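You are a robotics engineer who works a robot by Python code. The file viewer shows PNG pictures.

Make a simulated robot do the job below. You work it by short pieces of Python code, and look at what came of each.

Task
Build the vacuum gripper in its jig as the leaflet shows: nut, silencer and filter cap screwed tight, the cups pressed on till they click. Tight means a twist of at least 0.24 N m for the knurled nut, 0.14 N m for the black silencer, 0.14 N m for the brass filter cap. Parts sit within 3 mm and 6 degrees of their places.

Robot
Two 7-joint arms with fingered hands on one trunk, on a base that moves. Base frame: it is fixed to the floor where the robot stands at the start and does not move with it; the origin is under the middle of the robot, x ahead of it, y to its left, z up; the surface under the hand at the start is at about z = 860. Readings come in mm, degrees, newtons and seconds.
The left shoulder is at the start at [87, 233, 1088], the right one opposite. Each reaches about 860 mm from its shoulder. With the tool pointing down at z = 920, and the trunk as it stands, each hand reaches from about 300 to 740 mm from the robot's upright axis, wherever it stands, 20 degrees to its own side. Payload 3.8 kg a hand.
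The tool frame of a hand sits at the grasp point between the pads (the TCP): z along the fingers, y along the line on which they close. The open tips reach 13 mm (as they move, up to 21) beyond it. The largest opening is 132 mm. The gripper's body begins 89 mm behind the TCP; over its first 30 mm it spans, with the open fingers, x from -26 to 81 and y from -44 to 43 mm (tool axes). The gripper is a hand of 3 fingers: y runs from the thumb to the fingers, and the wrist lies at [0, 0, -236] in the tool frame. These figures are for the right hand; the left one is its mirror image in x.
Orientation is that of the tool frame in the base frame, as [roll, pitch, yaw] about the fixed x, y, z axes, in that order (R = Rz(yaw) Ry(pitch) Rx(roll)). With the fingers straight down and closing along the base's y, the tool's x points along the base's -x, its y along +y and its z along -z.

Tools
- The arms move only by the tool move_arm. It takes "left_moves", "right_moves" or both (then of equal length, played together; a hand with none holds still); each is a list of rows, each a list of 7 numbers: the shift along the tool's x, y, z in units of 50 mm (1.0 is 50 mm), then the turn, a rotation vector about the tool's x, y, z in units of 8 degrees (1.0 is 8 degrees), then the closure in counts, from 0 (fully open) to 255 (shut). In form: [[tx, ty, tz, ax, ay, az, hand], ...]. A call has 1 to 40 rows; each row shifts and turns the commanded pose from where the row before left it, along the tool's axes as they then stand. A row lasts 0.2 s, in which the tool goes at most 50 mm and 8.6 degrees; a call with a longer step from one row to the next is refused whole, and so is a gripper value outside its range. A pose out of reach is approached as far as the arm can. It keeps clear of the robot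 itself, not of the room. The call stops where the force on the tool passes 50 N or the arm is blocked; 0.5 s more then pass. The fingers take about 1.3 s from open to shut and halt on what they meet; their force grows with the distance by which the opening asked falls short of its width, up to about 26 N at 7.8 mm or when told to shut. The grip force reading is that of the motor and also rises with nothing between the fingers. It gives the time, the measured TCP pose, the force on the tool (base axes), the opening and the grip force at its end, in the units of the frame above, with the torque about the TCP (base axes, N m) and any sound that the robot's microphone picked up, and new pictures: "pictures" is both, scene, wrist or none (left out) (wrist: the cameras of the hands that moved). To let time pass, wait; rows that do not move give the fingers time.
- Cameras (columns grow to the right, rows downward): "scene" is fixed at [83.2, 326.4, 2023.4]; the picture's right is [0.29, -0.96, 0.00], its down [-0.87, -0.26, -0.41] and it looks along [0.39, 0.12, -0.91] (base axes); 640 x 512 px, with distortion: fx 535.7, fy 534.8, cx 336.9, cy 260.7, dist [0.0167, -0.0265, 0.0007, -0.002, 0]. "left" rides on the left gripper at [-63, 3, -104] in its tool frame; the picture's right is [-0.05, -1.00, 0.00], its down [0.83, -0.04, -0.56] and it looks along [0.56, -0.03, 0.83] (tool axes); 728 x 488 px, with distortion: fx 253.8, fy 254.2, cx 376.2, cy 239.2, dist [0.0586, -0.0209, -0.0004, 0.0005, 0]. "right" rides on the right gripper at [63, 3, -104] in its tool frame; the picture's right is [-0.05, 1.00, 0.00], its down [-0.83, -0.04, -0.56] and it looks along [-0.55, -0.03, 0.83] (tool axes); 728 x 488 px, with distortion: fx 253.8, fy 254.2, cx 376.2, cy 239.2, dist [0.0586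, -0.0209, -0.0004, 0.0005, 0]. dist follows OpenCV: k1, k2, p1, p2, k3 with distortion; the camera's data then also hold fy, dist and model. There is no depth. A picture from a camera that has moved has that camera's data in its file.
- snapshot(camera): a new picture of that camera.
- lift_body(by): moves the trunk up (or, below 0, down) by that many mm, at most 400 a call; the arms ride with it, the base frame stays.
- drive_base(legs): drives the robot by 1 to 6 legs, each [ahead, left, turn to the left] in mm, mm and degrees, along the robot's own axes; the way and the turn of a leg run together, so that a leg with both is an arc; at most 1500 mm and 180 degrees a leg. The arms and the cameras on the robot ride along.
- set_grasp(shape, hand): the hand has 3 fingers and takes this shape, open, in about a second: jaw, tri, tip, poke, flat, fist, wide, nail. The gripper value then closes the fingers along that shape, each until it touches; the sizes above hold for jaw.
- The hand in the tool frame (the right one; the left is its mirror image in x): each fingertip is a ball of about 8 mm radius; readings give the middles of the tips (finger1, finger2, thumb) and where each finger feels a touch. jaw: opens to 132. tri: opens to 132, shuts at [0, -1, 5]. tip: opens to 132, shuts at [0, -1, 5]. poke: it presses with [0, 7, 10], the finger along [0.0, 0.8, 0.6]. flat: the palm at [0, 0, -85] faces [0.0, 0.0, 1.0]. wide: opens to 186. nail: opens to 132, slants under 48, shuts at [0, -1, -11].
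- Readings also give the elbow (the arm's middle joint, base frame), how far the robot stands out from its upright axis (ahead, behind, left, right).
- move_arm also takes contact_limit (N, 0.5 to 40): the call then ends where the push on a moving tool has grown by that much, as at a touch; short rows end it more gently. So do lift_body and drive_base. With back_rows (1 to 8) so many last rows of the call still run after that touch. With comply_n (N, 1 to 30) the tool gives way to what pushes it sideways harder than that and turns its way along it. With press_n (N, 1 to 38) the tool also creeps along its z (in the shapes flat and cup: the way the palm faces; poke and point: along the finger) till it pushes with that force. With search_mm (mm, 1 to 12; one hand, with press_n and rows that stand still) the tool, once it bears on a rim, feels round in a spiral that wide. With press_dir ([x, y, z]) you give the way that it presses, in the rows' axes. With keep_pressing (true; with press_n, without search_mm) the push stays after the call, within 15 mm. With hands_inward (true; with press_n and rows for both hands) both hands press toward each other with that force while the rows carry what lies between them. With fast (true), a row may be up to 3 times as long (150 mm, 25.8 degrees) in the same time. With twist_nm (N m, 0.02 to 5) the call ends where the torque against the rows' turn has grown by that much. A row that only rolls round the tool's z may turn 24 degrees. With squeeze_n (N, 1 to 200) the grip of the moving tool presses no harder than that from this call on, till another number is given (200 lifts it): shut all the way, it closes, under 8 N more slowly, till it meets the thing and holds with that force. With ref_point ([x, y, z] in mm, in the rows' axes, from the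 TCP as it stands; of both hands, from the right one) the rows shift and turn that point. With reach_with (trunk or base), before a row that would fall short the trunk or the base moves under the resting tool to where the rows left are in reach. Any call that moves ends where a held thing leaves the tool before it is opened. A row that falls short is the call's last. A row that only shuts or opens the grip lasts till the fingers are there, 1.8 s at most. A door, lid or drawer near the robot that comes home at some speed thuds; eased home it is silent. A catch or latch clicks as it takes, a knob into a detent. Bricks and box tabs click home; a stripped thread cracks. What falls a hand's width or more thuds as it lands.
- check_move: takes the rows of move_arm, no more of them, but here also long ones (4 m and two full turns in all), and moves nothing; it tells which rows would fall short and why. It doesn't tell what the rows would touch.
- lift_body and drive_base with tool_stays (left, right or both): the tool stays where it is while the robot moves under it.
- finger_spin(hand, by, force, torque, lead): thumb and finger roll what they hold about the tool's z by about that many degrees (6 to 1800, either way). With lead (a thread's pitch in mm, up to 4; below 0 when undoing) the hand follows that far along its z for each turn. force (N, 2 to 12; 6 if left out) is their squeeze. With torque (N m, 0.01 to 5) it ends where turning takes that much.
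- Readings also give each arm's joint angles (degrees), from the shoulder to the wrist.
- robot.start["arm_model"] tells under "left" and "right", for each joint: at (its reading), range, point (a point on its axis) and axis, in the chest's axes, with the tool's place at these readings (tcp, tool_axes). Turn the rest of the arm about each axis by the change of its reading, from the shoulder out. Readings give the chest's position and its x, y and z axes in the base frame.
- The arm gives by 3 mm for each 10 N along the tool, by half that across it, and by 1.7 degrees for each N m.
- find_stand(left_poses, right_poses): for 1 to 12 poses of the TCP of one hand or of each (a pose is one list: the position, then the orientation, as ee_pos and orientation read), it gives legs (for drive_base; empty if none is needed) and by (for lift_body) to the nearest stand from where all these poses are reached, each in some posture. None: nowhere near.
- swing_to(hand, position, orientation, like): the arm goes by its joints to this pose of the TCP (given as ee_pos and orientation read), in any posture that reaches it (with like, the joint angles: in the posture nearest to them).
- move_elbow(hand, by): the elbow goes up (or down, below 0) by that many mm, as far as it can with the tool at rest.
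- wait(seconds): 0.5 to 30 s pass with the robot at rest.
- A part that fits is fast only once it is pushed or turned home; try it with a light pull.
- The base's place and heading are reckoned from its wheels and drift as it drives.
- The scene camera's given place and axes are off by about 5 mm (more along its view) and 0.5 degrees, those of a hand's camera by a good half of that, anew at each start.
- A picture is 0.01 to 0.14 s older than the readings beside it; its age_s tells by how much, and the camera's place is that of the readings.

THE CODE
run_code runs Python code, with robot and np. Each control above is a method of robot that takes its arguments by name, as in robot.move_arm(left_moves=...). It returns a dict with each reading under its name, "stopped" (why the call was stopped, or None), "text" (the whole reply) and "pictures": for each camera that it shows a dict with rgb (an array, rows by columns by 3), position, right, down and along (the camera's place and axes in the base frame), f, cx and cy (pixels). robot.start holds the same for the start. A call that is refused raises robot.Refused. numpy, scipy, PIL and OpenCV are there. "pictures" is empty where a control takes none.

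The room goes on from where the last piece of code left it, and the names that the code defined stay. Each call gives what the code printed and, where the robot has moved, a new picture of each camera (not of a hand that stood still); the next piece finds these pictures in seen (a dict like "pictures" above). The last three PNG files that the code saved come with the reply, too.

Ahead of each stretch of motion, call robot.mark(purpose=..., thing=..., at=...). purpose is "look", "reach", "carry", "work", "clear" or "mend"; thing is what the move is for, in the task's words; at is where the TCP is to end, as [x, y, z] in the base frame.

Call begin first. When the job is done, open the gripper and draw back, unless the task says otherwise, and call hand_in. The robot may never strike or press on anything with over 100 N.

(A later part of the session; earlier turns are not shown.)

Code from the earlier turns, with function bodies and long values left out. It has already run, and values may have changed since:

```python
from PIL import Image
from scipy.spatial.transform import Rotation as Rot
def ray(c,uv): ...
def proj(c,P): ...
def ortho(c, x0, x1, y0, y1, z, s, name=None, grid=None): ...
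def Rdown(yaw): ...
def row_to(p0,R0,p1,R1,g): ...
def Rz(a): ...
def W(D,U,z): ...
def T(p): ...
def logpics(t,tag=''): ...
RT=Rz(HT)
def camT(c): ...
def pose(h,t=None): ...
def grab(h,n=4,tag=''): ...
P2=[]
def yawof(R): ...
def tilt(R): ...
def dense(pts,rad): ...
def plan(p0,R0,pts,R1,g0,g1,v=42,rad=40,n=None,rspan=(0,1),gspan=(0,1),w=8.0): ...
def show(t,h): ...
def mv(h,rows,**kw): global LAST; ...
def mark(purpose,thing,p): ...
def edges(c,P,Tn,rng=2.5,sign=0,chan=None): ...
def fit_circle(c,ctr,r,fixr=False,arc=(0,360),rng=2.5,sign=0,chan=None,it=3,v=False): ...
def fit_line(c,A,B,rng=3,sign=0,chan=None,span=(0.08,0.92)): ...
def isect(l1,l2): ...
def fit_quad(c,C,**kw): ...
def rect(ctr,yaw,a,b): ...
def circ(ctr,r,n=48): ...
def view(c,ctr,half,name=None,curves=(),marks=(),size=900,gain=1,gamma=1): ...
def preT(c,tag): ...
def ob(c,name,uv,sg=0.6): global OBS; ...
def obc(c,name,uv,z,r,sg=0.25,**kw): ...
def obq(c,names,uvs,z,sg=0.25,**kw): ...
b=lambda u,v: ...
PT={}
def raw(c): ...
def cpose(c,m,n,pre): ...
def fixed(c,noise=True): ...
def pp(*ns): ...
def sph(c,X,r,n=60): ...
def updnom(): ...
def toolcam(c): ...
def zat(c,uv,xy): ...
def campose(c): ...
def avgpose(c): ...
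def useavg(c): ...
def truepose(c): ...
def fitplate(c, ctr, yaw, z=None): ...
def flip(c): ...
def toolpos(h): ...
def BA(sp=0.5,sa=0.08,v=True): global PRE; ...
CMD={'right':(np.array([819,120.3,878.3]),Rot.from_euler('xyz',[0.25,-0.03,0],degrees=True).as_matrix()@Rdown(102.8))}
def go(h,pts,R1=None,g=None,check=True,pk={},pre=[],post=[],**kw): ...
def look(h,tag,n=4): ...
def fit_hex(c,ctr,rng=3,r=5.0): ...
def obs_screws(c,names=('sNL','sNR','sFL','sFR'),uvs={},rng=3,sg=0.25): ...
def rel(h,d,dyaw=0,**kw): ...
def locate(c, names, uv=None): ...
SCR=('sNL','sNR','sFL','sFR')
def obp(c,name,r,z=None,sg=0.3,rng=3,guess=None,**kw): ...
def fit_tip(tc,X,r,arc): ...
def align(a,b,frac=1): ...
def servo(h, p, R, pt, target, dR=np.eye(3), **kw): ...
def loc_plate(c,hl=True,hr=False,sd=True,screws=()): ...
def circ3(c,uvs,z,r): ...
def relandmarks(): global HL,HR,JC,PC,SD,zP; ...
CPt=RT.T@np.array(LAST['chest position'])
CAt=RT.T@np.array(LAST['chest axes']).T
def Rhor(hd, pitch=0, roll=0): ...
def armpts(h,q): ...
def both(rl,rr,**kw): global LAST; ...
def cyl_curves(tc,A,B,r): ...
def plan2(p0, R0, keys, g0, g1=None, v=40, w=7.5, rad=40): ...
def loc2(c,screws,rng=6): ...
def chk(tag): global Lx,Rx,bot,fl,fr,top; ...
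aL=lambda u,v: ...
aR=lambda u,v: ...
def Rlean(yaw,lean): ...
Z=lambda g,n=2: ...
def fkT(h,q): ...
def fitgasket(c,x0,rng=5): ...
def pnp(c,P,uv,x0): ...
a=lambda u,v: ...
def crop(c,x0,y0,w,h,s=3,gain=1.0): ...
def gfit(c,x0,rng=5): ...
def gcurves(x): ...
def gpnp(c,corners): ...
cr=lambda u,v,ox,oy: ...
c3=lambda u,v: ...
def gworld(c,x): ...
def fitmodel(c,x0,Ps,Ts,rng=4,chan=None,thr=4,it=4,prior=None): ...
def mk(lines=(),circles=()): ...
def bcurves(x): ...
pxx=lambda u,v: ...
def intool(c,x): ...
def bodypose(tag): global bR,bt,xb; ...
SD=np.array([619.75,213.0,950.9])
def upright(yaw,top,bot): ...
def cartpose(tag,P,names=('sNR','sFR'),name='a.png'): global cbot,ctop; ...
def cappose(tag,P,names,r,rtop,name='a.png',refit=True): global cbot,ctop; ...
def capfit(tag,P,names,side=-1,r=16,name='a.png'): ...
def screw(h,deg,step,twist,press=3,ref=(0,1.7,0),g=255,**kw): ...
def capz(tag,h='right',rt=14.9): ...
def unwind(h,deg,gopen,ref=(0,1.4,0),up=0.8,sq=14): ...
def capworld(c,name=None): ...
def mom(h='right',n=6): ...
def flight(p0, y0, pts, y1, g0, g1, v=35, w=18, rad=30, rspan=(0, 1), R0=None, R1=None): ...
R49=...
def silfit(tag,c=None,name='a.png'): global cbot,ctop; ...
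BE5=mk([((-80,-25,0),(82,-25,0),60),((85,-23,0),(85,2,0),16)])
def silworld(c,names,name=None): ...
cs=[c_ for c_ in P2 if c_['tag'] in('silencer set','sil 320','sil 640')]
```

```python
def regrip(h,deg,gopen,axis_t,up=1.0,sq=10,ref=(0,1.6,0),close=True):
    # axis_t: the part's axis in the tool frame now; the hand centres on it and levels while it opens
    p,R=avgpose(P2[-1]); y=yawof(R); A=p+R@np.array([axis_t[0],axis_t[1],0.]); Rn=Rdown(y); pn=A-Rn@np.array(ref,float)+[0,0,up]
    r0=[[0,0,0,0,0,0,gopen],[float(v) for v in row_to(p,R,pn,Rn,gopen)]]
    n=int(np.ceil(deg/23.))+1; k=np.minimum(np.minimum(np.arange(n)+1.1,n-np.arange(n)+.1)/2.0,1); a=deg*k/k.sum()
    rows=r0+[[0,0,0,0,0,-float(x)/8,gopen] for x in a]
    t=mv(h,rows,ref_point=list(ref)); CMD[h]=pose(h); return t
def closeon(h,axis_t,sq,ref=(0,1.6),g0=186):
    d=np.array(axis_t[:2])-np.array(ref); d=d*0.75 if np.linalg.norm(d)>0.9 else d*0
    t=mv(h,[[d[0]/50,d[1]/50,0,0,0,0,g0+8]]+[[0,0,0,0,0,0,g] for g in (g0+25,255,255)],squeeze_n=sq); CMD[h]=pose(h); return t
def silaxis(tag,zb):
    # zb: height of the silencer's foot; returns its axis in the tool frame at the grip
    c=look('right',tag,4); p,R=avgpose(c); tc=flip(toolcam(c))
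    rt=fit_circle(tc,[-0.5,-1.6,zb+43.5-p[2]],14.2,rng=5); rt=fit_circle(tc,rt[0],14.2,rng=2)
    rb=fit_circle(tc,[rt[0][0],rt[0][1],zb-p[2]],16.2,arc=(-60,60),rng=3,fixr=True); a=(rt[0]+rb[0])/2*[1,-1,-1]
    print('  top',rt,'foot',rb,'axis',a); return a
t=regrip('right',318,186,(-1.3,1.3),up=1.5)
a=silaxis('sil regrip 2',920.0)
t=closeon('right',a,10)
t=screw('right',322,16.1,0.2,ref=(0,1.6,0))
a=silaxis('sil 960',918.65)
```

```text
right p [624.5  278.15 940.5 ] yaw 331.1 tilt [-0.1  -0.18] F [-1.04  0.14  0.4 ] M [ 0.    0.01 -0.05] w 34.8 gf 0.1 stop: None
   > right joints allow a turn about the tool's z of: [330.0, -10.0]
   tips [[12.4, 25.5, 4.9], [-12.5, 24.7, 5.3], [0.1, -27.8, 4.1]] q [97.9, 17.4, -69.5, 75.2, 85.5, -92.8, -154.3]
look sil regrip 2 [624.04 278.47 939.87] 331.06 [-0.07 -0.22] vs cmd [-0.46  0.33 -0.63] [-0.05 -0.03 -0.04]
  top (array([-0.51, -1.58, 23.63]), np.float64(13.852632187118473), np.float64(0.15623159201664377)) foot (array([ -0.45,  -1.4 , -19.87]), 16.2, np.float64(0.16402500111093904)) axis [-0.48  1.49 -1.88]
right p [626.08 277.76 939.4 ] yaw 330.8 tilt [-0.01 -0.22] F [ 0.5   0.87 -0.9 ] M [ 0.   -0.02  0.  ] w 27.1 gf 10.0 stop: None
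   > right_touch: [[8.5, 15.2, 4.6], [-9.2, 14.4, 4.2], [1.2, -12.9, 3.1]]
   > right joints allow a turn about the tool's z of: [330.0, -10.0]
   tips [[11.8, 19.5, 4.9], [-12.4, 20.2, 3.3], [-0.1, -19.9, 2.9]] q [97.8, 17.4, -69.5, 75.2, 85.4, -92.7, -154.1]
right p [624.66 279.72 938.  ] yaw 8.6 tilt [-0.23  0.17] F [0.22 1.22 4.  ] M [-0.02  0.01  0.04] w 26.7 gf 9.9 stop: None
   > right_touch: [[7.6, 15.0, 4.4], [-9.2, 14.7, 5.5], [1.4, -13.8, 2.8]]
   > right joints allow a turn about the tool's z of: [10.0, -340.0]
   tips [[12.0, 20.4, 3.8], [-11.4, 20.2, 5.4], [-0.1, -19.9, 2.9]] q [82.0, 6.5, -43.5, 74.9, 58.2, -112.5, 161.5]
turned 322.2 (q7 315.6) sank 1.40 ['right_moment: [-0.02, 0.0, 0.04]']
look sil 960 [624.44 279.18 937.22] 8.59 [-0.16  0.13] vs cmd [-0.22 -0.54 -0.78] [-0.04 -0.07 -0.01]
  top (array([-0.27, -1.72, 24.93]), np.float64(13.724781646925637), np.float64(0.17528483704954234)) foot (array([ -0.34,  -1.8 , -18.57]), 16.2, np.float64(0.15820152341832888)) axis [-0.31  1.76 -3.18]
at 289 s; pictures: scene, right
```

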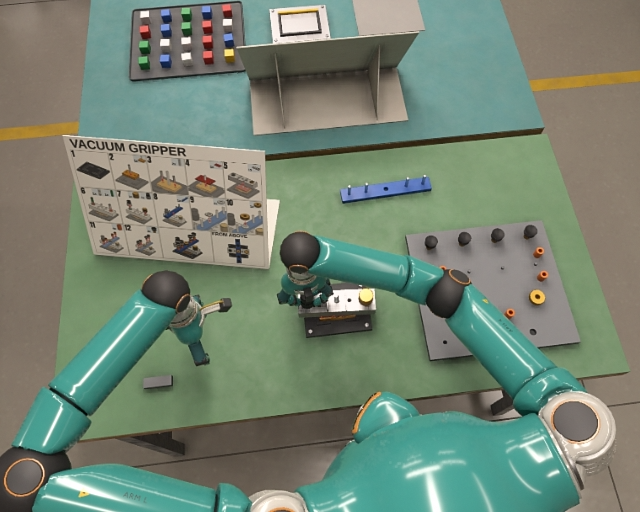

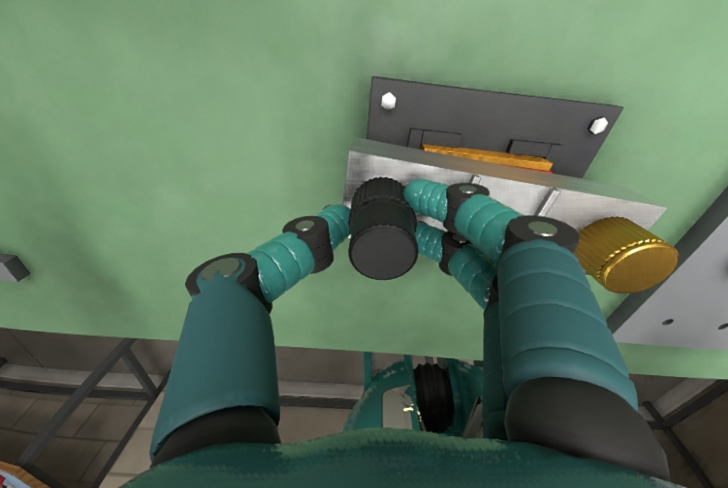

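```python
t=regrip('right',320,186,a[:2],up=4.5)
a=silaxis('sil regrip 3',918.65)
t=closeon('right',a,14)
t=screw('right',320,13.4,0.1,ref=(0,1.6,0))
a=silaxis('sil 1280',917.3)
```

```text
right p [625.55 278.77 940.8 ] yaw 329.1 tilt [-0.07 -0.31] F [ 0.19 -0.31 -0.5 ] M [-0.01  0.01  0.  ] w 36.2 gf 0.1 stop: None
   > right joints allow a turn about the tool's z of: [330.0, -20.0]
   tips [[11.7, 25.4, 5.8], [-12.3, 26.2, 4.6], [0.4, -26.6, 3.6]] q [98.0, 17.3, -69.7, 75.0, 85.8, -92.7, -152.4]
look sil regrip 3 [624.31 278.93 941.63] 329.08 [-0.03 -0.3 ] vs cmd [-1.23  0.15  0.83] [ 0.   -0.04 -0.02]
  top (array([-0.8 , -2.  , 20.52]), np.float64(13.947187746469286), np.float64(0.1487916588506325)) foot (array([ -1.06,  -1.86, -22.98]), 16.2, np.float64(0.15974321800640356)) axis [-0.93  1.93  1.23]
right p [625.45 279.04 940.5 ] yaw 328.8 tilt [-0.07 -0.31] F [-0.67  0.96 -0.5 ] M [-0.01  0.02  0.02] w 27.0 gf 14.3 stop: None
   > right_touch: [[8.3, 16.1, 3.5], [-8.4, 15.7, 5.2], [0.7, -13.5, 3.5]]
   > right joints allow a turn about the tool's z of: [330.0, -20.0]
   tips [[12.0, 21.6, 3.9], [-12.5, 20.2, 4.8], [0.9, -19.9, 2.8]] q [98.0, 17.3, -69.6, 75.0, 85.7, -92.7, -152.2]
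right p [623.81 276.37 941.4 ] yaw 210.4 tilt [-0.12 -0.19] F [-1.25 -1.08  0.5 ] M [ 0.02  0.05 -0.22] w 26.0 gf 14.5 stop: stopped in row 11 (right hand): the torque grew by the amount asked; the commanded pose is now the measured one
   > right_touch: [[9.4, 15.7, 5.4], [-8.2, 14.8, 5.3], [-1.2, -14.7, 3.0]]
   > right joints allow a turn about the tool's z of: [210.0, -130.0]
   > stopped in row 11 (right hand): the torque grew by the amount asked; the commanded pose is now the measured one
   tips [[11.6, 21.1, 4.3], [-12.5, 20.2, 4.8], [0.9, -19.9, 2.8]] q [93.6, 16.0, -63.3, 75.7, 79.8, -97.6, -34.2]
turned 118.4 (q7 118.0) sank -0.90 ['right_moment: [0.0, 0.06, -0.22]']
look sil 1280 [624.19 276.59 940.57] 210.38 [-0.24 -0.16] vs cmd [ 0.38  0.22 -0.83] [ 0.03  0.12 -0.02]
  top (array([-1.53, -1.72, 20.23]), np.float64(14.287040240336742), np.float64(0.1040456566106155)) foot (array([ -1.42,  -1.72, -23.27]), 16.2, np.float64(0.17703047101158376)) axis [-1.47  1.72  1.52]
at 298 s; pictures: scene, right
```

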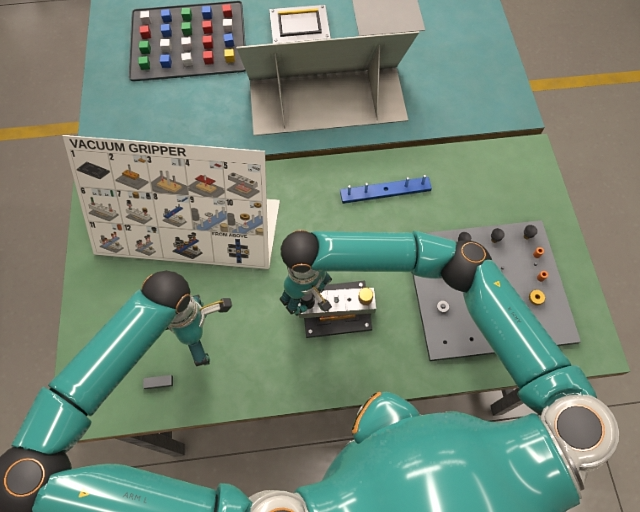

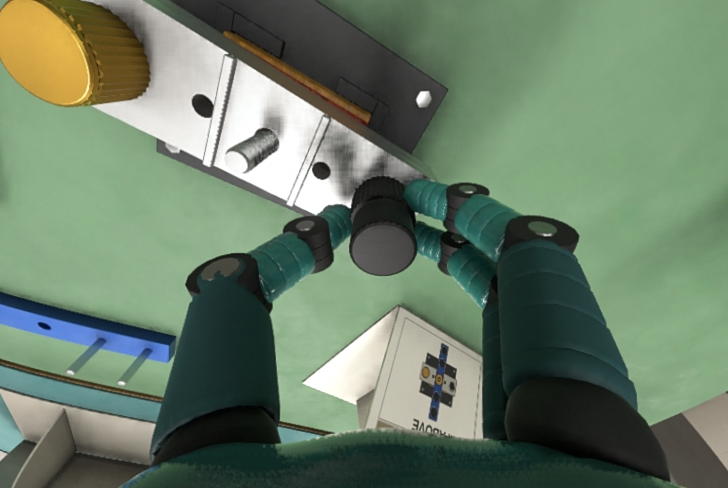

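```python
for i in range(5):
    t=screw('right',5,1.25,0.45,press=None,ref=(-0.5,1.7,0),squeeze_n=22)
    if t['right_moment'][2]>0.2 or t['stopped']: break
Ms=[]
for i in range(2):
    t=robot.wait(seconds=0.5); LAST=t; Ms.append(t['right_moment'])
print(Ms)
```

```text
right p [624.31 276.26 941.3 ] yaw 205.6 tilt [-0.31 -0.04] F [-2.03 -1.83  0.  ] M [ 0.03 -0.03  0.08] w 25.7 gf 22.0 stop: None
   > right_touch: [[9.9, 14.7, 4.5], [-8.5, 15.3, 5.2], [-1.1, -14.3, 3.3]]
   > right joints allow a turn about the tool's z of: [210.0, -140.0]
   tips [[12.2, 19.8, 4.2], [-12.5, 19.4, 5.4], [0.9, -19.9, 2.8]] q [93.3, 16.0, -62.9, 75.7, 79.6, -97.8, -29.6]
turned 4.8 (q7 4.6) sank 0.10 ['right_moment: [0.04, -0.01, 0.08]']
right p [626.02 274.94 939.6 ] yaw 201.0 tilt [-0.06 -0.13] F [ 0.42  1.67 -0.4 ] M [ 0.05 -0.03  0.22] w 25.4 gf 21.7 stop: None
   > right_touch: [[8.4, 13.8, 4.2], [-9.3, 15.6, 4.5], [-0.4, -12.2, 3.0]]
   > right joints allow a turn about the tool's z of: [200.0, -140.0]
   tips [[12.2, 19.8, 4.2], [-12.0, 19.8, 4.9], [-0.4, -18.8, 2.6]] q [93.3, 15.9, -62.7, 75.8, 79.1, -98.1, -24.7]
turned 4.6 (q7 4.9) sank 1.70 ['right_moment: [0.06, -0.01, 0.22]']
[[0.02, 0.03, 0.22], [-0.02, 0.02, 0.24]]
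at 301 s; pictures: scene, right
```

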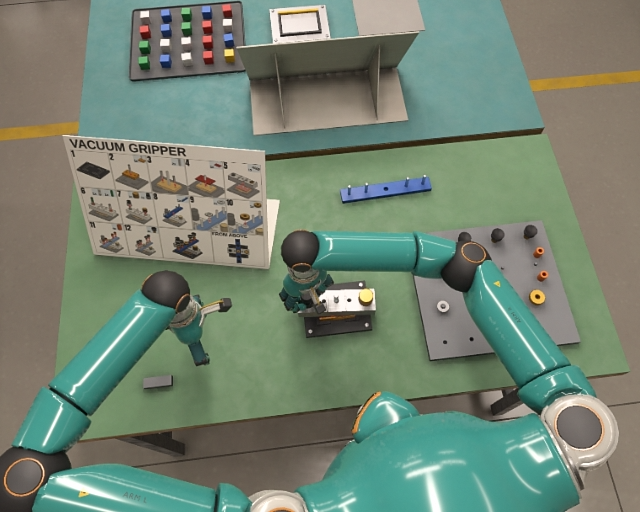

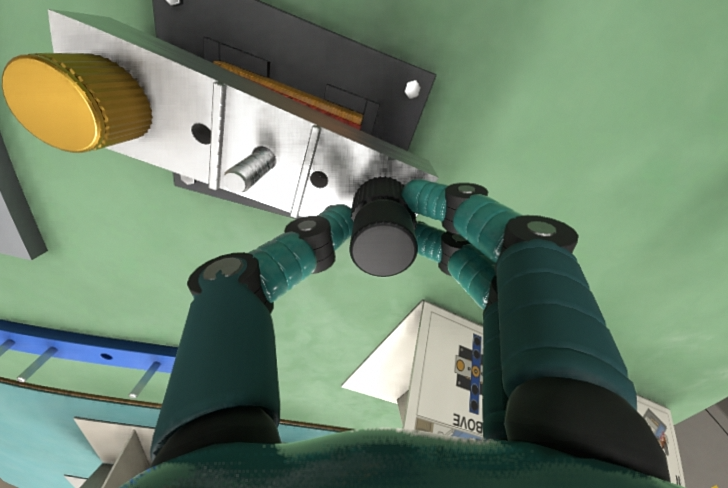

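```python
mark('clear','black silencer',CMD['right'][0]+[0,0,70])
t=mv('right',[[0,0,0,0,0,0,186]]); CMD['right']=pose('right')
p0,R0=CMD['right']
t=go('right',[p0+[0,0,45],p0+[0,-25,75]],195,g=150,pk=dict(v=25,rad=20,gspan=(0.3,1),rspan=(0.3,1)))
R52=look('right','after silencer',4); cb=fixed(R52)
for n_ in SCR: print(n_,PT[n_],fit_hex(cb,PT[n_],5))
view(cb,SD-[0,0,40],(170,130),'a.png',curves=[bcurves([620.2,212.8,916.6,0,0,86.3])[0]]+[circ(PT[n_],5) for n_ in SCR],size=1400,gain=1.2);
```

```text
right p [626.09 274.36 940.  ] yaw 200.5 tilt [-0.08 -0.35] F [-0.56  0.47  0.4 ] M [-0.06 -0.01 -0.02] w 35.7 gf 0.1 stop: None
   > right joints allow a turn about the tool's z of: [200.0, -140.0]
   tips [[12.6, 25.0, 5.2], [-11.7, 24.6, 4.7], [-0.3, -25.9, 3.8]] q [93.3, 15.9, -62.7, 75.8, 79.2, -98.3, -24.4]
right p [ 623.69  250.   1015.4 ] yaw 195.1 tilt [0.1  0.03] F [ 0.84  0.17 -0.5 ] M [-0.02 -0.   -0.01] w 54.3 gf 0.0 stop: None
   > right joints allow a turn about the tool's z of: [190.0, -150.0]
   tips [[12.2, 35.1, 6.2], [-11.7, 35.1, 5.0], [-0.4, -35.9, 3.4]] q [100.0, 22.5, -61.1, 80.8, 87.9, -101.8, -17.0]
look after silencer [ 624.3   250.91 1015.4 ] 195.03 [ 0.09 -0.04] vs cmd [-1.79  1.54  0.4 ] [-0.04 -0.09  0.03]
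sNL [570.66 277.66 872.82] (array([569.84, 278.36, 872.82]), np.float64(4.72909219433909), np.float64(0.11780418372659714))
sNR [571.29 149.77 872.76] (array([570.21, 150.13, 872.76]), np.float64(4.875265759723913), np.float64(0.10333197316593419))
sFL [669.02 277.96 872.75] (array([668.39, 278.53, 872.75]), np.float64(4.5958769678874205), np.float64(0.4080065608133378))
sFR [669.15 149.94 872.88] (array([668.48, 150.51, 872.88]), np.float64(4.886928583418948), np.float64(0.14737146509042715))
a.png origin (162, 12) scale 4
at 304 s; pictures: scene, right, a.png
```

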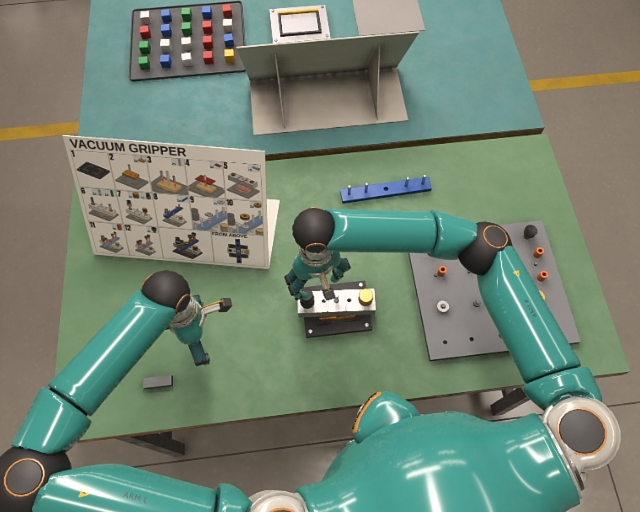

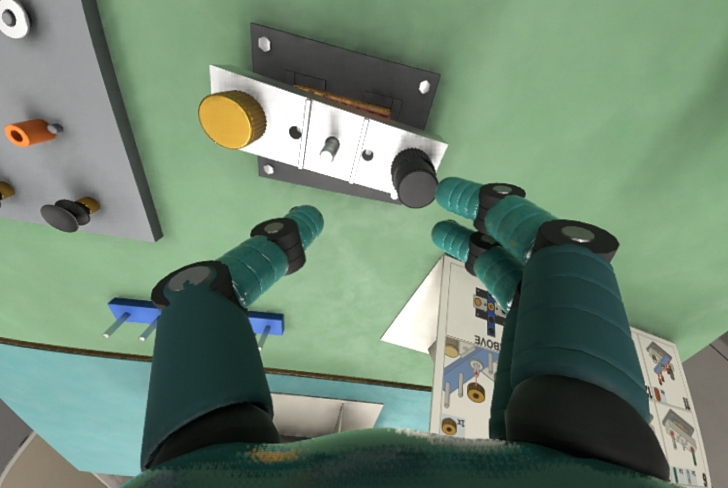

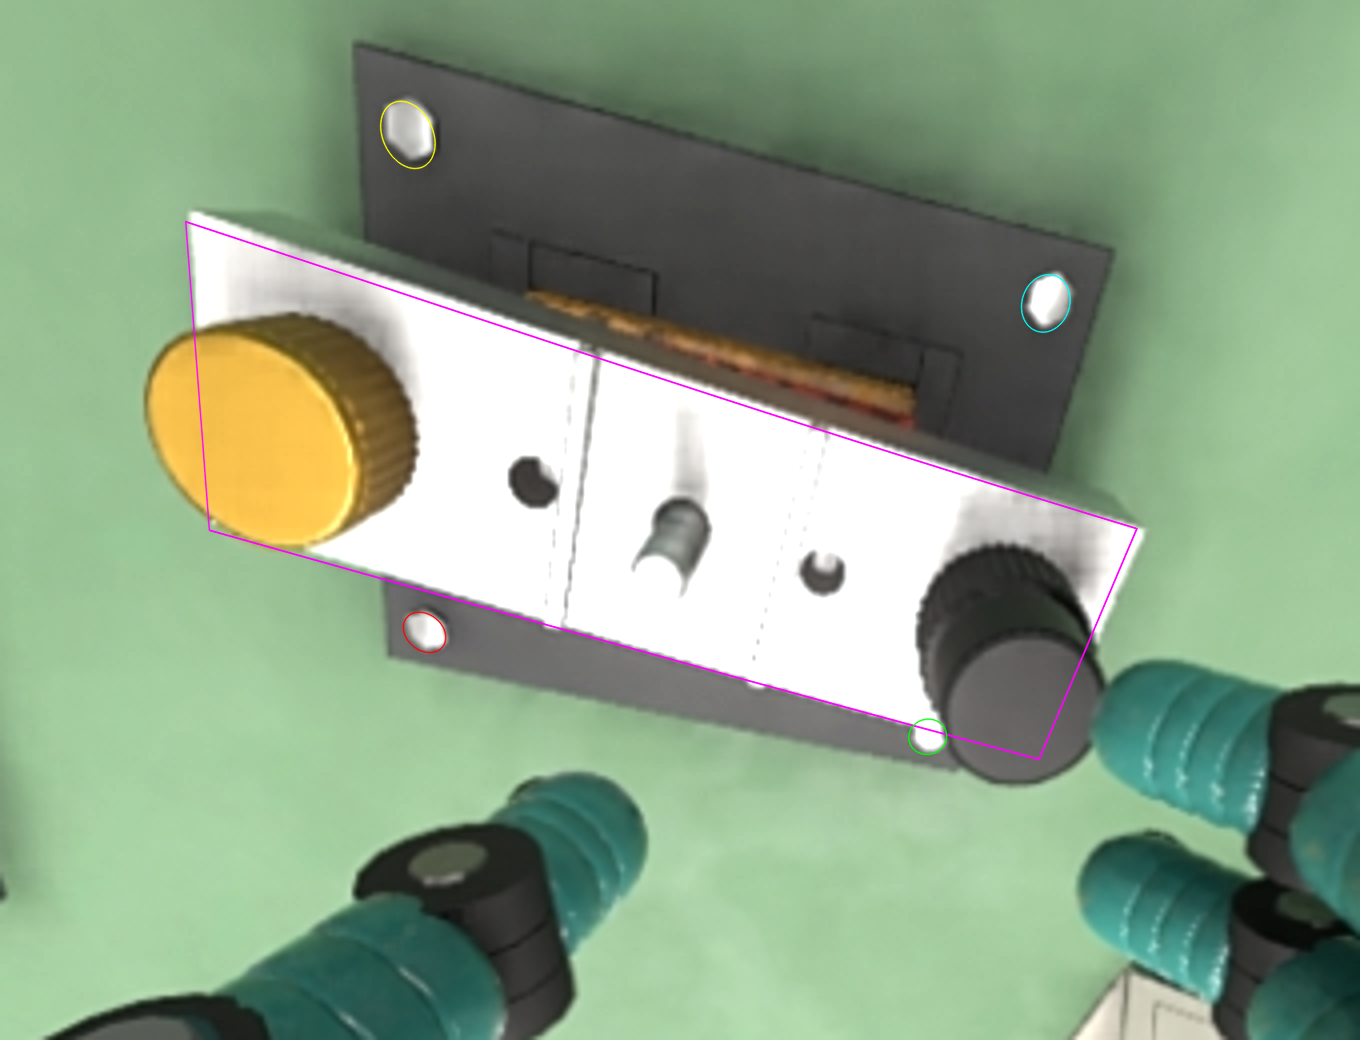

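```python
obs_screws(R52,names=('sNL','sNR','sFR'),rng=4); locate(R52,SCR); cb=fixed(R52)
BE6=mk([((-82,25,0),(82,25,0),50),((-50,-25,0),(50,-25,0),30),((85,23,0),(85,2,0),8),((-85,23,0),(-85,5,0),8)],[((-28,0,0),4.55,14),((28,0,0),4.55,14)])
xB,e,n=fitmodel(cb,[620.2,212.8,916.6,0,0,86.3],*BE6,rng=4,prior=[3,3,3,1,1,3]); print(xB,e,n)
o=ortho(cb,575,665,120,305,xB[2],7); o2=ortho(cb,575,665,120,305,883.9,7)
Image.fromarray(np.vstack([o,o2])).save('a.png')
ortho(fixed(R49),880,960,-80,180,872,5,'b.png',grid=20)
print(CPt,CAt); print(LAST['text'])
```

```text
after silencer sNL [-0.82  0.69  0.  ] r 4.73 rms 0.12
after silencer sNR [-1.08  0.36  0.  ] r 4.88 rms 0.10
after silencer sFR [-0.67  0.57  0.  ] r 4.89 rms 0.15
n [ 0.68 -0.45 -0.45 -0.03 -0.05  0.02] res [-0.15 -0.49  0.33  1.07 -0.65 -0.66]
[619.96 213.37 917.4   -0.84  -0.11  85.78] 0.10218742847963552 123
[ 188.61  114.99 1167.7 ] [[ 0.96 -0.17  0.21]
 [ 0.16  0.99  0.04]
 [-0.21 -0.    0.98]]
clock: 304.0
left_ee_pos: [292.9, 669.2, 1009.0]
left_orientation: [-179.8, -0.1, 124.1]
left_ft_force: [-0.3, -0.3, -0.5]
left_moment: [-0.01, 0.0, -0.01]
left_gripper_width: 74.3
left_grip_force: 0.1
left_shape: jaw
left_fingertips: [[-12.3, 44.8, 4.5], [12.0, 45.0, 5.3], [0.0, -46.6, 4.0]]
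left_joint angles: [107.5, 88.3, -92.1, 115.2, 105.4, -80.8, 47.0]
left_elbow: [1.4, 707.9, 1283.8]
right_ee_pos: [466.4, 483.7, 1015.4]
right_orientation: [-180.0, 0.1, -140.7]
right_ft_force: [0.7, 0.5, -0.5]
right_moment: [-0.02, -0.01, -0.01]
right_gripper_width: 54.3
right_grip_force: 0.0
right_shape: tip
right_fingertips: [[12.2, 35.1, 6.2], [-11.7, 35.1, 5.0], [-0.4, -35.9, 3.4]]
right_joint angles: [100.0, 22.5, -61.1, 80.8, 87.9, -101.8, -17.0]
right_elbow: [550.2, 201.9, 1192.6]
right joints allow a turn about the tool's z of: [190.0, -150.0]
trunk travel left (down, up): [-466.0, 15.0]
robot x, y, heading: [127.0, 185.0, 33.7]
stands out: [494.0, 280.0, 583.0, 308.0]
chest position: [122.9, 180.6, 1171.1]
chest axes: [[0.8147, 0.5465, -0.1939], [-0.5571, 0.8305, 0.0], [0.161, 0.108, 0.981]]
at 304 s; pictures: a.png, b.png
```

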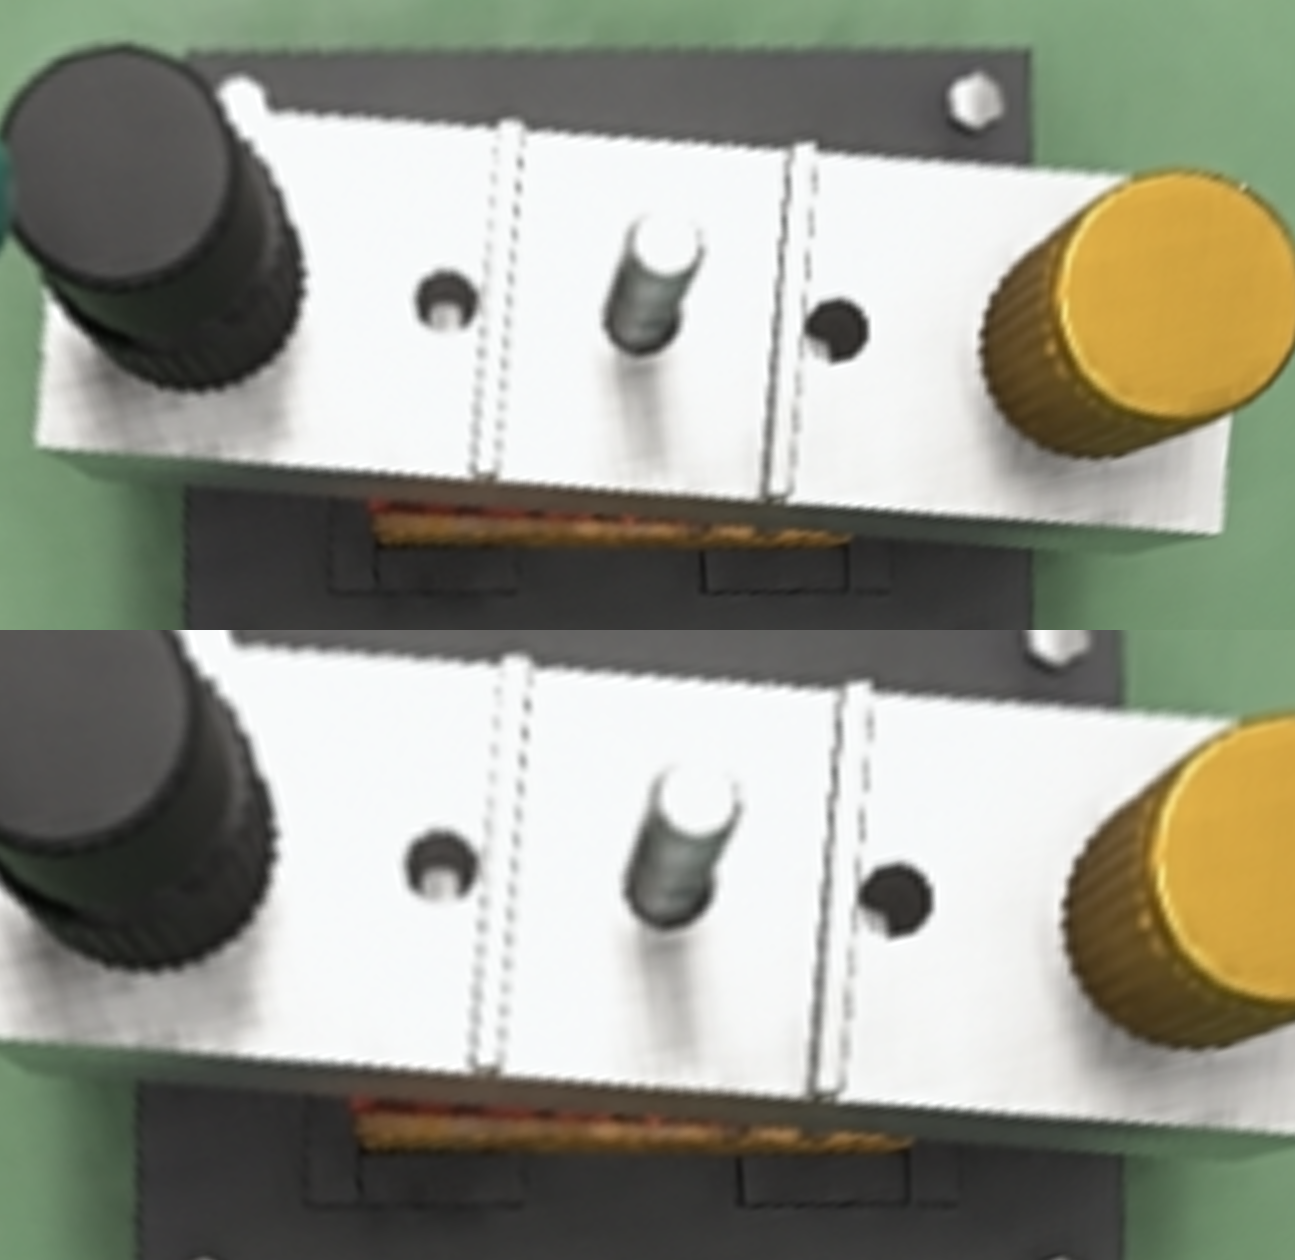

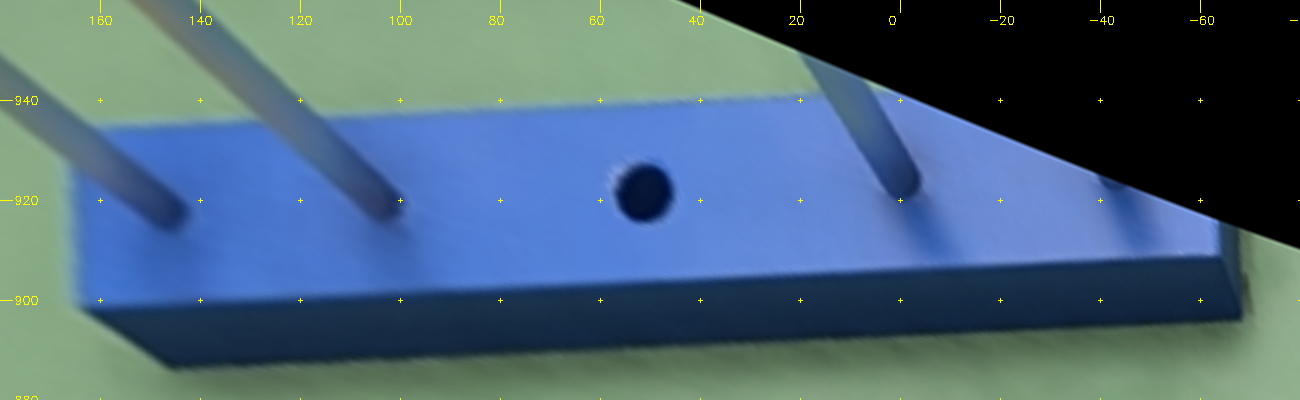

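```python
def longrow(h,p,R,g=150):
    p0,R0=CMD[h]; return [float(x) for x in row_to(p0,R0,np.array(p,float),R,g)]
def eul(R): return Rot.from_matrix(RT@R).as_euler('xyz',degrees=True)
for U,yaw in ((6,92.7),(-10,92.7),(51,92.7)):
    p=np.array([921.5+(51.2-U)*0.047,U,874.]); R=Rdown(yaw)
    print(U,robot.check_move(right_moves=[longrow('right',p,R)])['text'])
    print(robot.find_stand(right_poses=[[float(v) for v in np.r_[RT@p,eul(R)]]])['text'])
# knuckle geometry from a picture with a 36 mm opening
c=[c_ for c_ in P2 if c_['tag']=='cap spun'][0]; tc=toolcam(c)
Image.fromarray(crop(c,200,150,400,170,4,1.5)).save('a.png')
```

```text
6 right hand would fall short: row 1 (row 1: the arm is stretched; short by 72.0 mm and 18.0 degrees; the last pose is in reach with the trunk moved by -100.0 mm; with reach_with the robot looks for a place from which the rows are in reach)
right fingertips at the last pose, as now bent (base frame): [[864.0, 411.0, 868.0], [875.0, 390.0, 868.0], [806.0, 368.0, 869.0]]
legs: [[150.0, 0.0, 0.0], [0.0, 0.0, 15.0]]
by: 0.0
-10 right hand would fall short: row 1 (row 1: the arm is stretched; short by 69.0 mm and 18.0 degrees; the last pose is in reach with the trunk moved by -100.0 mm; with reach_with the robot looks for a place from which the rows are in reach)
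right fingertips at the last pose, as now bent (base frame): [[871.0, 397.0, 868.0], [882.0, 376.0, 868.0], [813.0, 354.0, 869.0]]
legs: [[150.0, 0.0, 0.0], [0.0, 0.0, 15.0]]
by: 0.0
51 right hand would fall short: row 1 (row 1: the arm is stretched; short by 84.0 mm and 22.0 degrees; the last pose is in reach with the trunk moved by -100.0 mm; with reach_with the robot looks for a place from which the rows are in reach)
right fingertips at the last pose, as now bent (base frame): [[843.0, 451.0, 868.0], [854.0, 430.0, 868.0], [786.0, 408.0, 869.0]]
legs: [[150.0, 0.0, 0.0], [0.0, 0.0, 15.0]]
by: 0.0
at 304 s; pictures: scene, a.png
```

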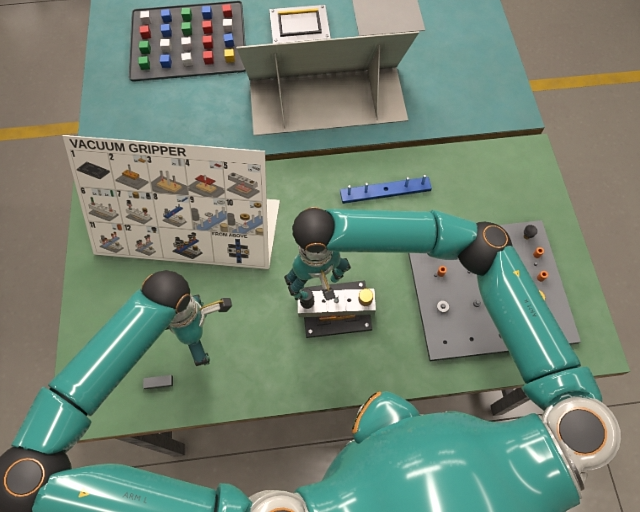

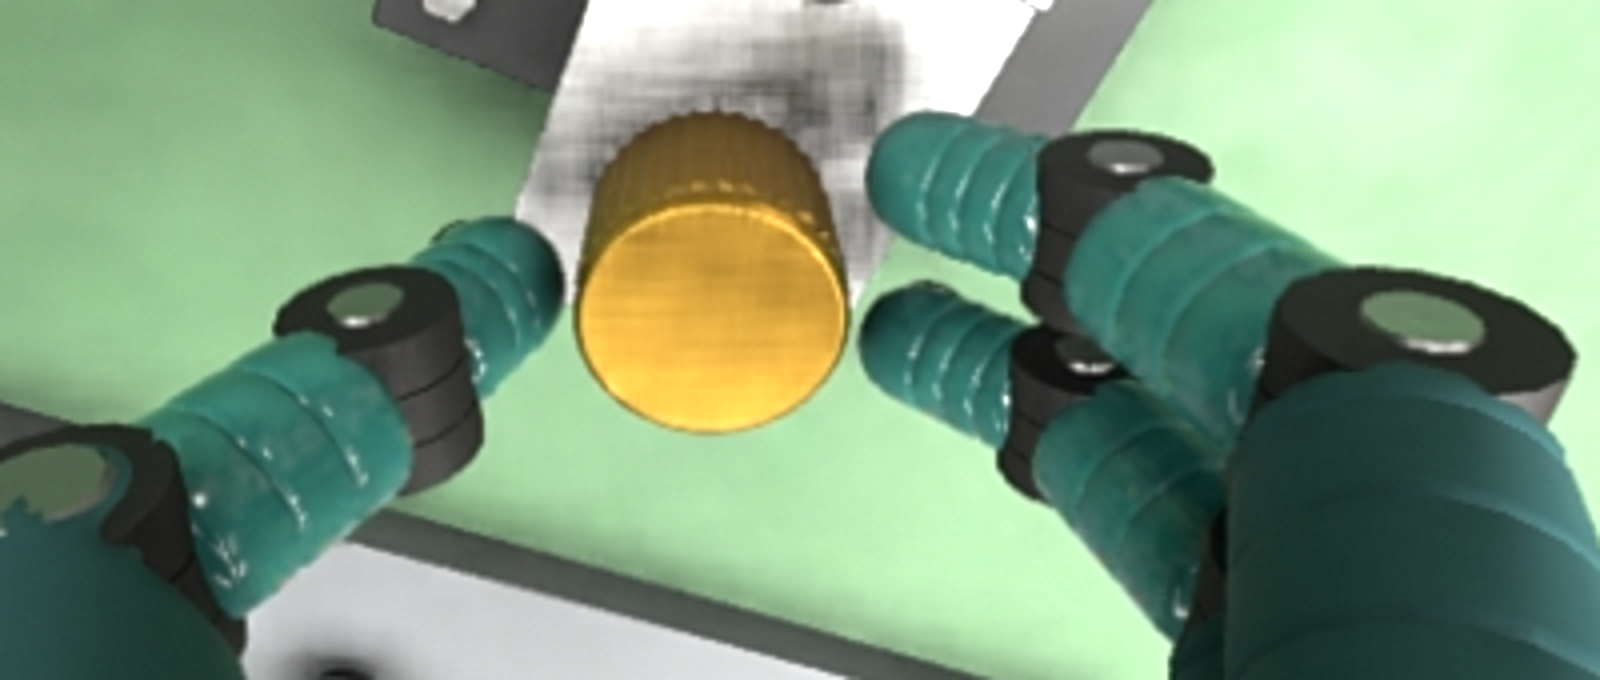

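```python
def onx(tc,uv,x):
    d=ray(tc,[uv])[0]; o=tc['position']; return o+d*(x-o[0])/d[0]
p4=lambda u,v:(200+(u+.5)/4-.5,150+(v+.5)/4-.5)
for nm,uv,x in (('f1 distal ctr',(1126,158),20.5),('f1 distal out',(1213,172),20.5),('f1 distal in',(1040,160),20.5),('f2 distal ctr',(1090,356),-3.5),('f1 mid ctr',(1422,320),21.5),('f1 mid out',(1576,352),21.5),('th distal ctr',(365,303),9.5),('th distal out',(275,325),9.5),('th distal in',(458,300),9.5),('th mid ctr',(50,478),10.5)):
    print(nm,onx(tc,p4(*uv),x))
```

```text
f1 distal ctr [ 20.5   40.32 -13.52]
f1 distal out [ 20.5   46.7  -17.71]
f1 distal in [ 20.5   32.41 -12.94]
f2 distal ctr [ -3.5   41.39 -11.66]
f1 mid ctr [ 21.5   49.   -45.62]
f1 mid out [ 21.5   55.82 -50.1 ]
th distal ctr [  9.5  -35.42 -15.99]
th distal out [  9.5  -43.29 -19.69]
th distal in [  9.5  -25.87 -16.12]
th mid ctr [ 10.5  -52.07 -43.56]
at 304 s; pictures: none, as the robot has not moved
```

```python
BH=np.array([921.6,51.2,872.]); bya=92.7; Rb=Rdown(bya)
pg=BH-45*Rb[:,0]+1.0*Rb[:,1]; pg[2]=872.8; print(pg)
mark('reach','blue bar',pg)
p0,R0=CMD['right']; pm=np.array([835,35,1060.])
t=go('right',[pm],Rb,g=140,pk=dict(v=30,w=8.3))
t=robot.lift_body(by=-100); LAST=t; show(t,'right'); show(t,'left'); CMD['right']=(pose('right')[0],Rb); CMD['left']=pose('left')
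print([l for l in t['text'].split('\n') if 'chest' in l or 'trunk' in l or 'stands' in l or 'stop' in l])
CMD['right']=pose('right')
print(robot.check_move(right_moves=[longrow('right',pg+[0,0,55],Rb),[0,0,1.1,0,0,0,140]])['text'])
```

```text
[924.72   6.3  872.8 ]
right p [ 833.66   38.55 1058.2 ] yaw 92.7 tilt [-0.1  0.1] F [-0.08  0.8  -0.4 ] M [-0.02 -0.01 -0.02] w 58.9 gf 0.1 stop: None
   > right joints allow a turn about the tool's z of: [130.0, -200.0]
   tips [[11.2, 37.2, 4.2], [-12.8, 36.1, 5.2], [-0.2, -37.6, 4.3]] q [102.5, 38.9, -63.7, 46.6, 87.6, -102.5, 36.7]
right p [833.21  35.35 961.1 ] yaw 92.5 tilt [0.2  0.01] F [-0.26  0.88 -0.1 ] M [-0.   -0.01  0.02] w 58.9 gf 0.1 stop: None
   tips [[11.2, 37.2, 4.2], [-12.8, 36.1, 5.2], [-0.2, -37.6, 4.3]] q [108.2, 47.5, -43.3, 67.8, 77.1, -115.5, 47.8]
left p [543.38 489.91 911.  ] yaw 99.9 tilt [0.16 0.23] F [-0.82 -0.62  1.  ] M [ 0.02 -0.01 -0.01] w 74.3 gf 0.0 stop: None
   tips [[-12.3, 44.8, 4.5], [12.0, 45.0, 5.3], [0.0, -46.6, 4.0]] q [85.4, 96.2, -42.8, 124.8, 103.8, -94.5, 53.9]
['trunk travel left (down, up): [-366.0, 115.0]', 'stands out: [692.0, 280.0, 601.0, 421.0]', 'chest position: [162.0, 207.7, 1063.5]', 'chest axes: [[0.7346, 0.4928, -0.4664], [-0.5571, 0.8305, 0.0], [0.3874, 0.2598, 0.8846]]']
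every row is in reach
right fingertips at the last pose, as now bent (base frame): [[868.0, 413.0, 865.0], [879.0, 392.0, 865.0], [807.0, 369.0, 866.0]]
at 309 s; pictures: scene, right, left
```

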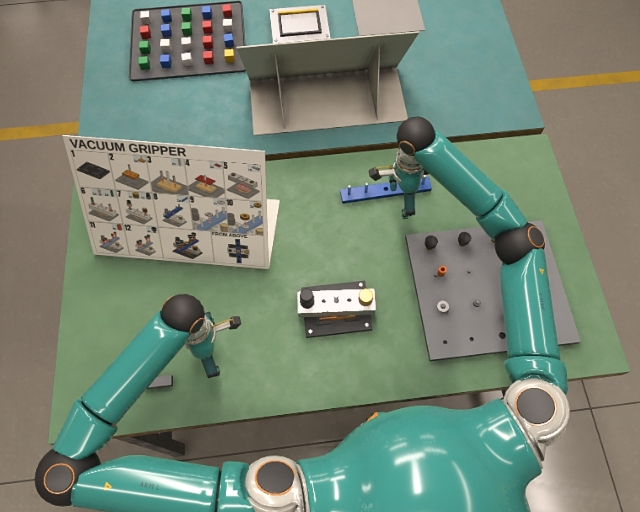

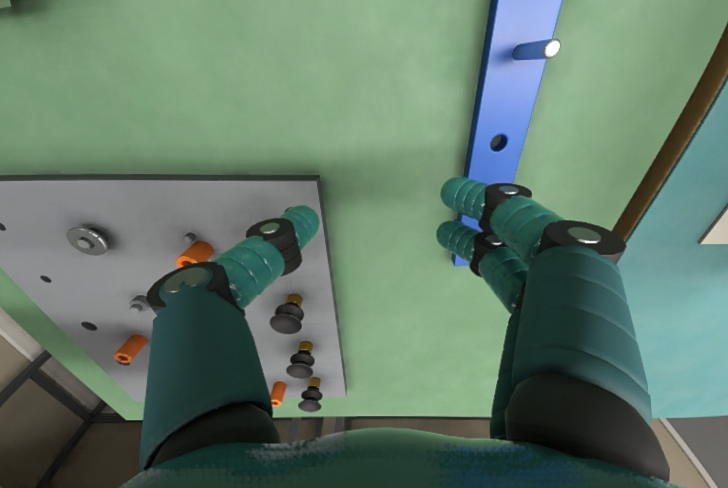

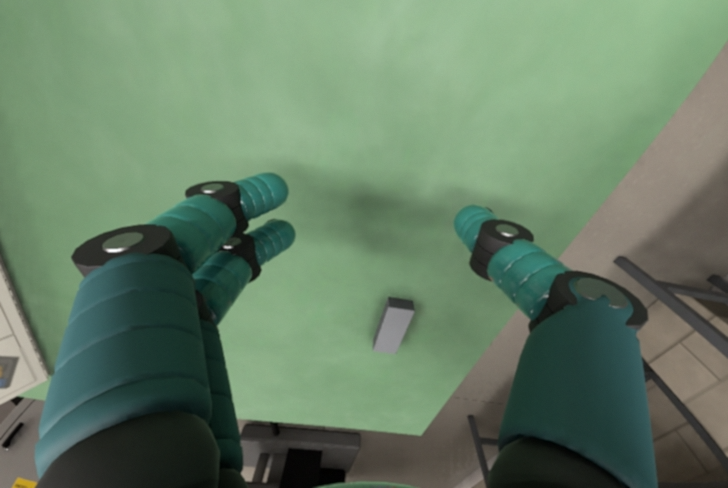

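```python
t=go('right',[pg+[-12,3,62],pg+[0,0,48],pg+[0,0,7]],Rb,g=145,pk=dict(v=16,rad=14),post=Z(145,1))
R53=look('right','at bar',4); cb=fixed(R53)
BRM=mk([((-18,s*18,0),(105,s*18,0),40) for s in(1,-1)]+[((-112,s*18,0),(-80,s*18,0),8) for s in(1,-1)],[((0,0,0),5.6,24)])
def barcurves(x):
    R=Rot.from_euler('xyz',x[3:],degrees=True).as_matrix()
    dn=lambda P:np.vstack([P[i]+np.linspace(0,1,20)[:,None]*(P[i+1]-P[i]) for i in range(len(P)-1)])
    cs=[dn(np.vstack([rect([0,0,0],0,230,36)]*2)[:5]),circ((0,0,0),5.6)]+[circ((u,0,34),3.5) for u in (-96,-53,53,96)]
    return [np.array(c_)@R.T+x[:3] for c_ in cs]
xr,e,n=fitmodel(cb,[*BH,0,0,bya],*BRM,rng=6,prior=[5,5,5,2,2,5]); print(xr,e,n)
view(cb,(372,170),(150,170),'a.png',curves=barcurves(xr),size=1100,gain=1.1);
```

```text
right p [924.05   8.89 878.3 ] yaw 93.2 tilt [-0.3  -0.02] F [ 0.47  0.56 -0.4 ] M [-0.02 -0.    0.04] w 57.9 gf 0.0 stop: None
   > right joints allow a turn about the tool's z of: [150.0, -190.0]
   tips [[11.2, 37.2, 4.2], [-12.8, 36.1, 5.2], [-0.2, -37.6, 4.3]] q [113.8, 36.4, -57.7, 26.4, 75.5, -97.9, 20.4]
look at bar [923.33   8.28 877.69] 93.13 [-0.31 -0.02] vs cmd [-1.39  1.98 -2.11] [-0.02  0.31  0.43]
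[920.92  51.27 866.85  -0.66  -0.28  92.64] 0.19615027656901596 65
a.png origin (222, 0) scale 3
at 312 s; pictures: scene, right, a.png
```

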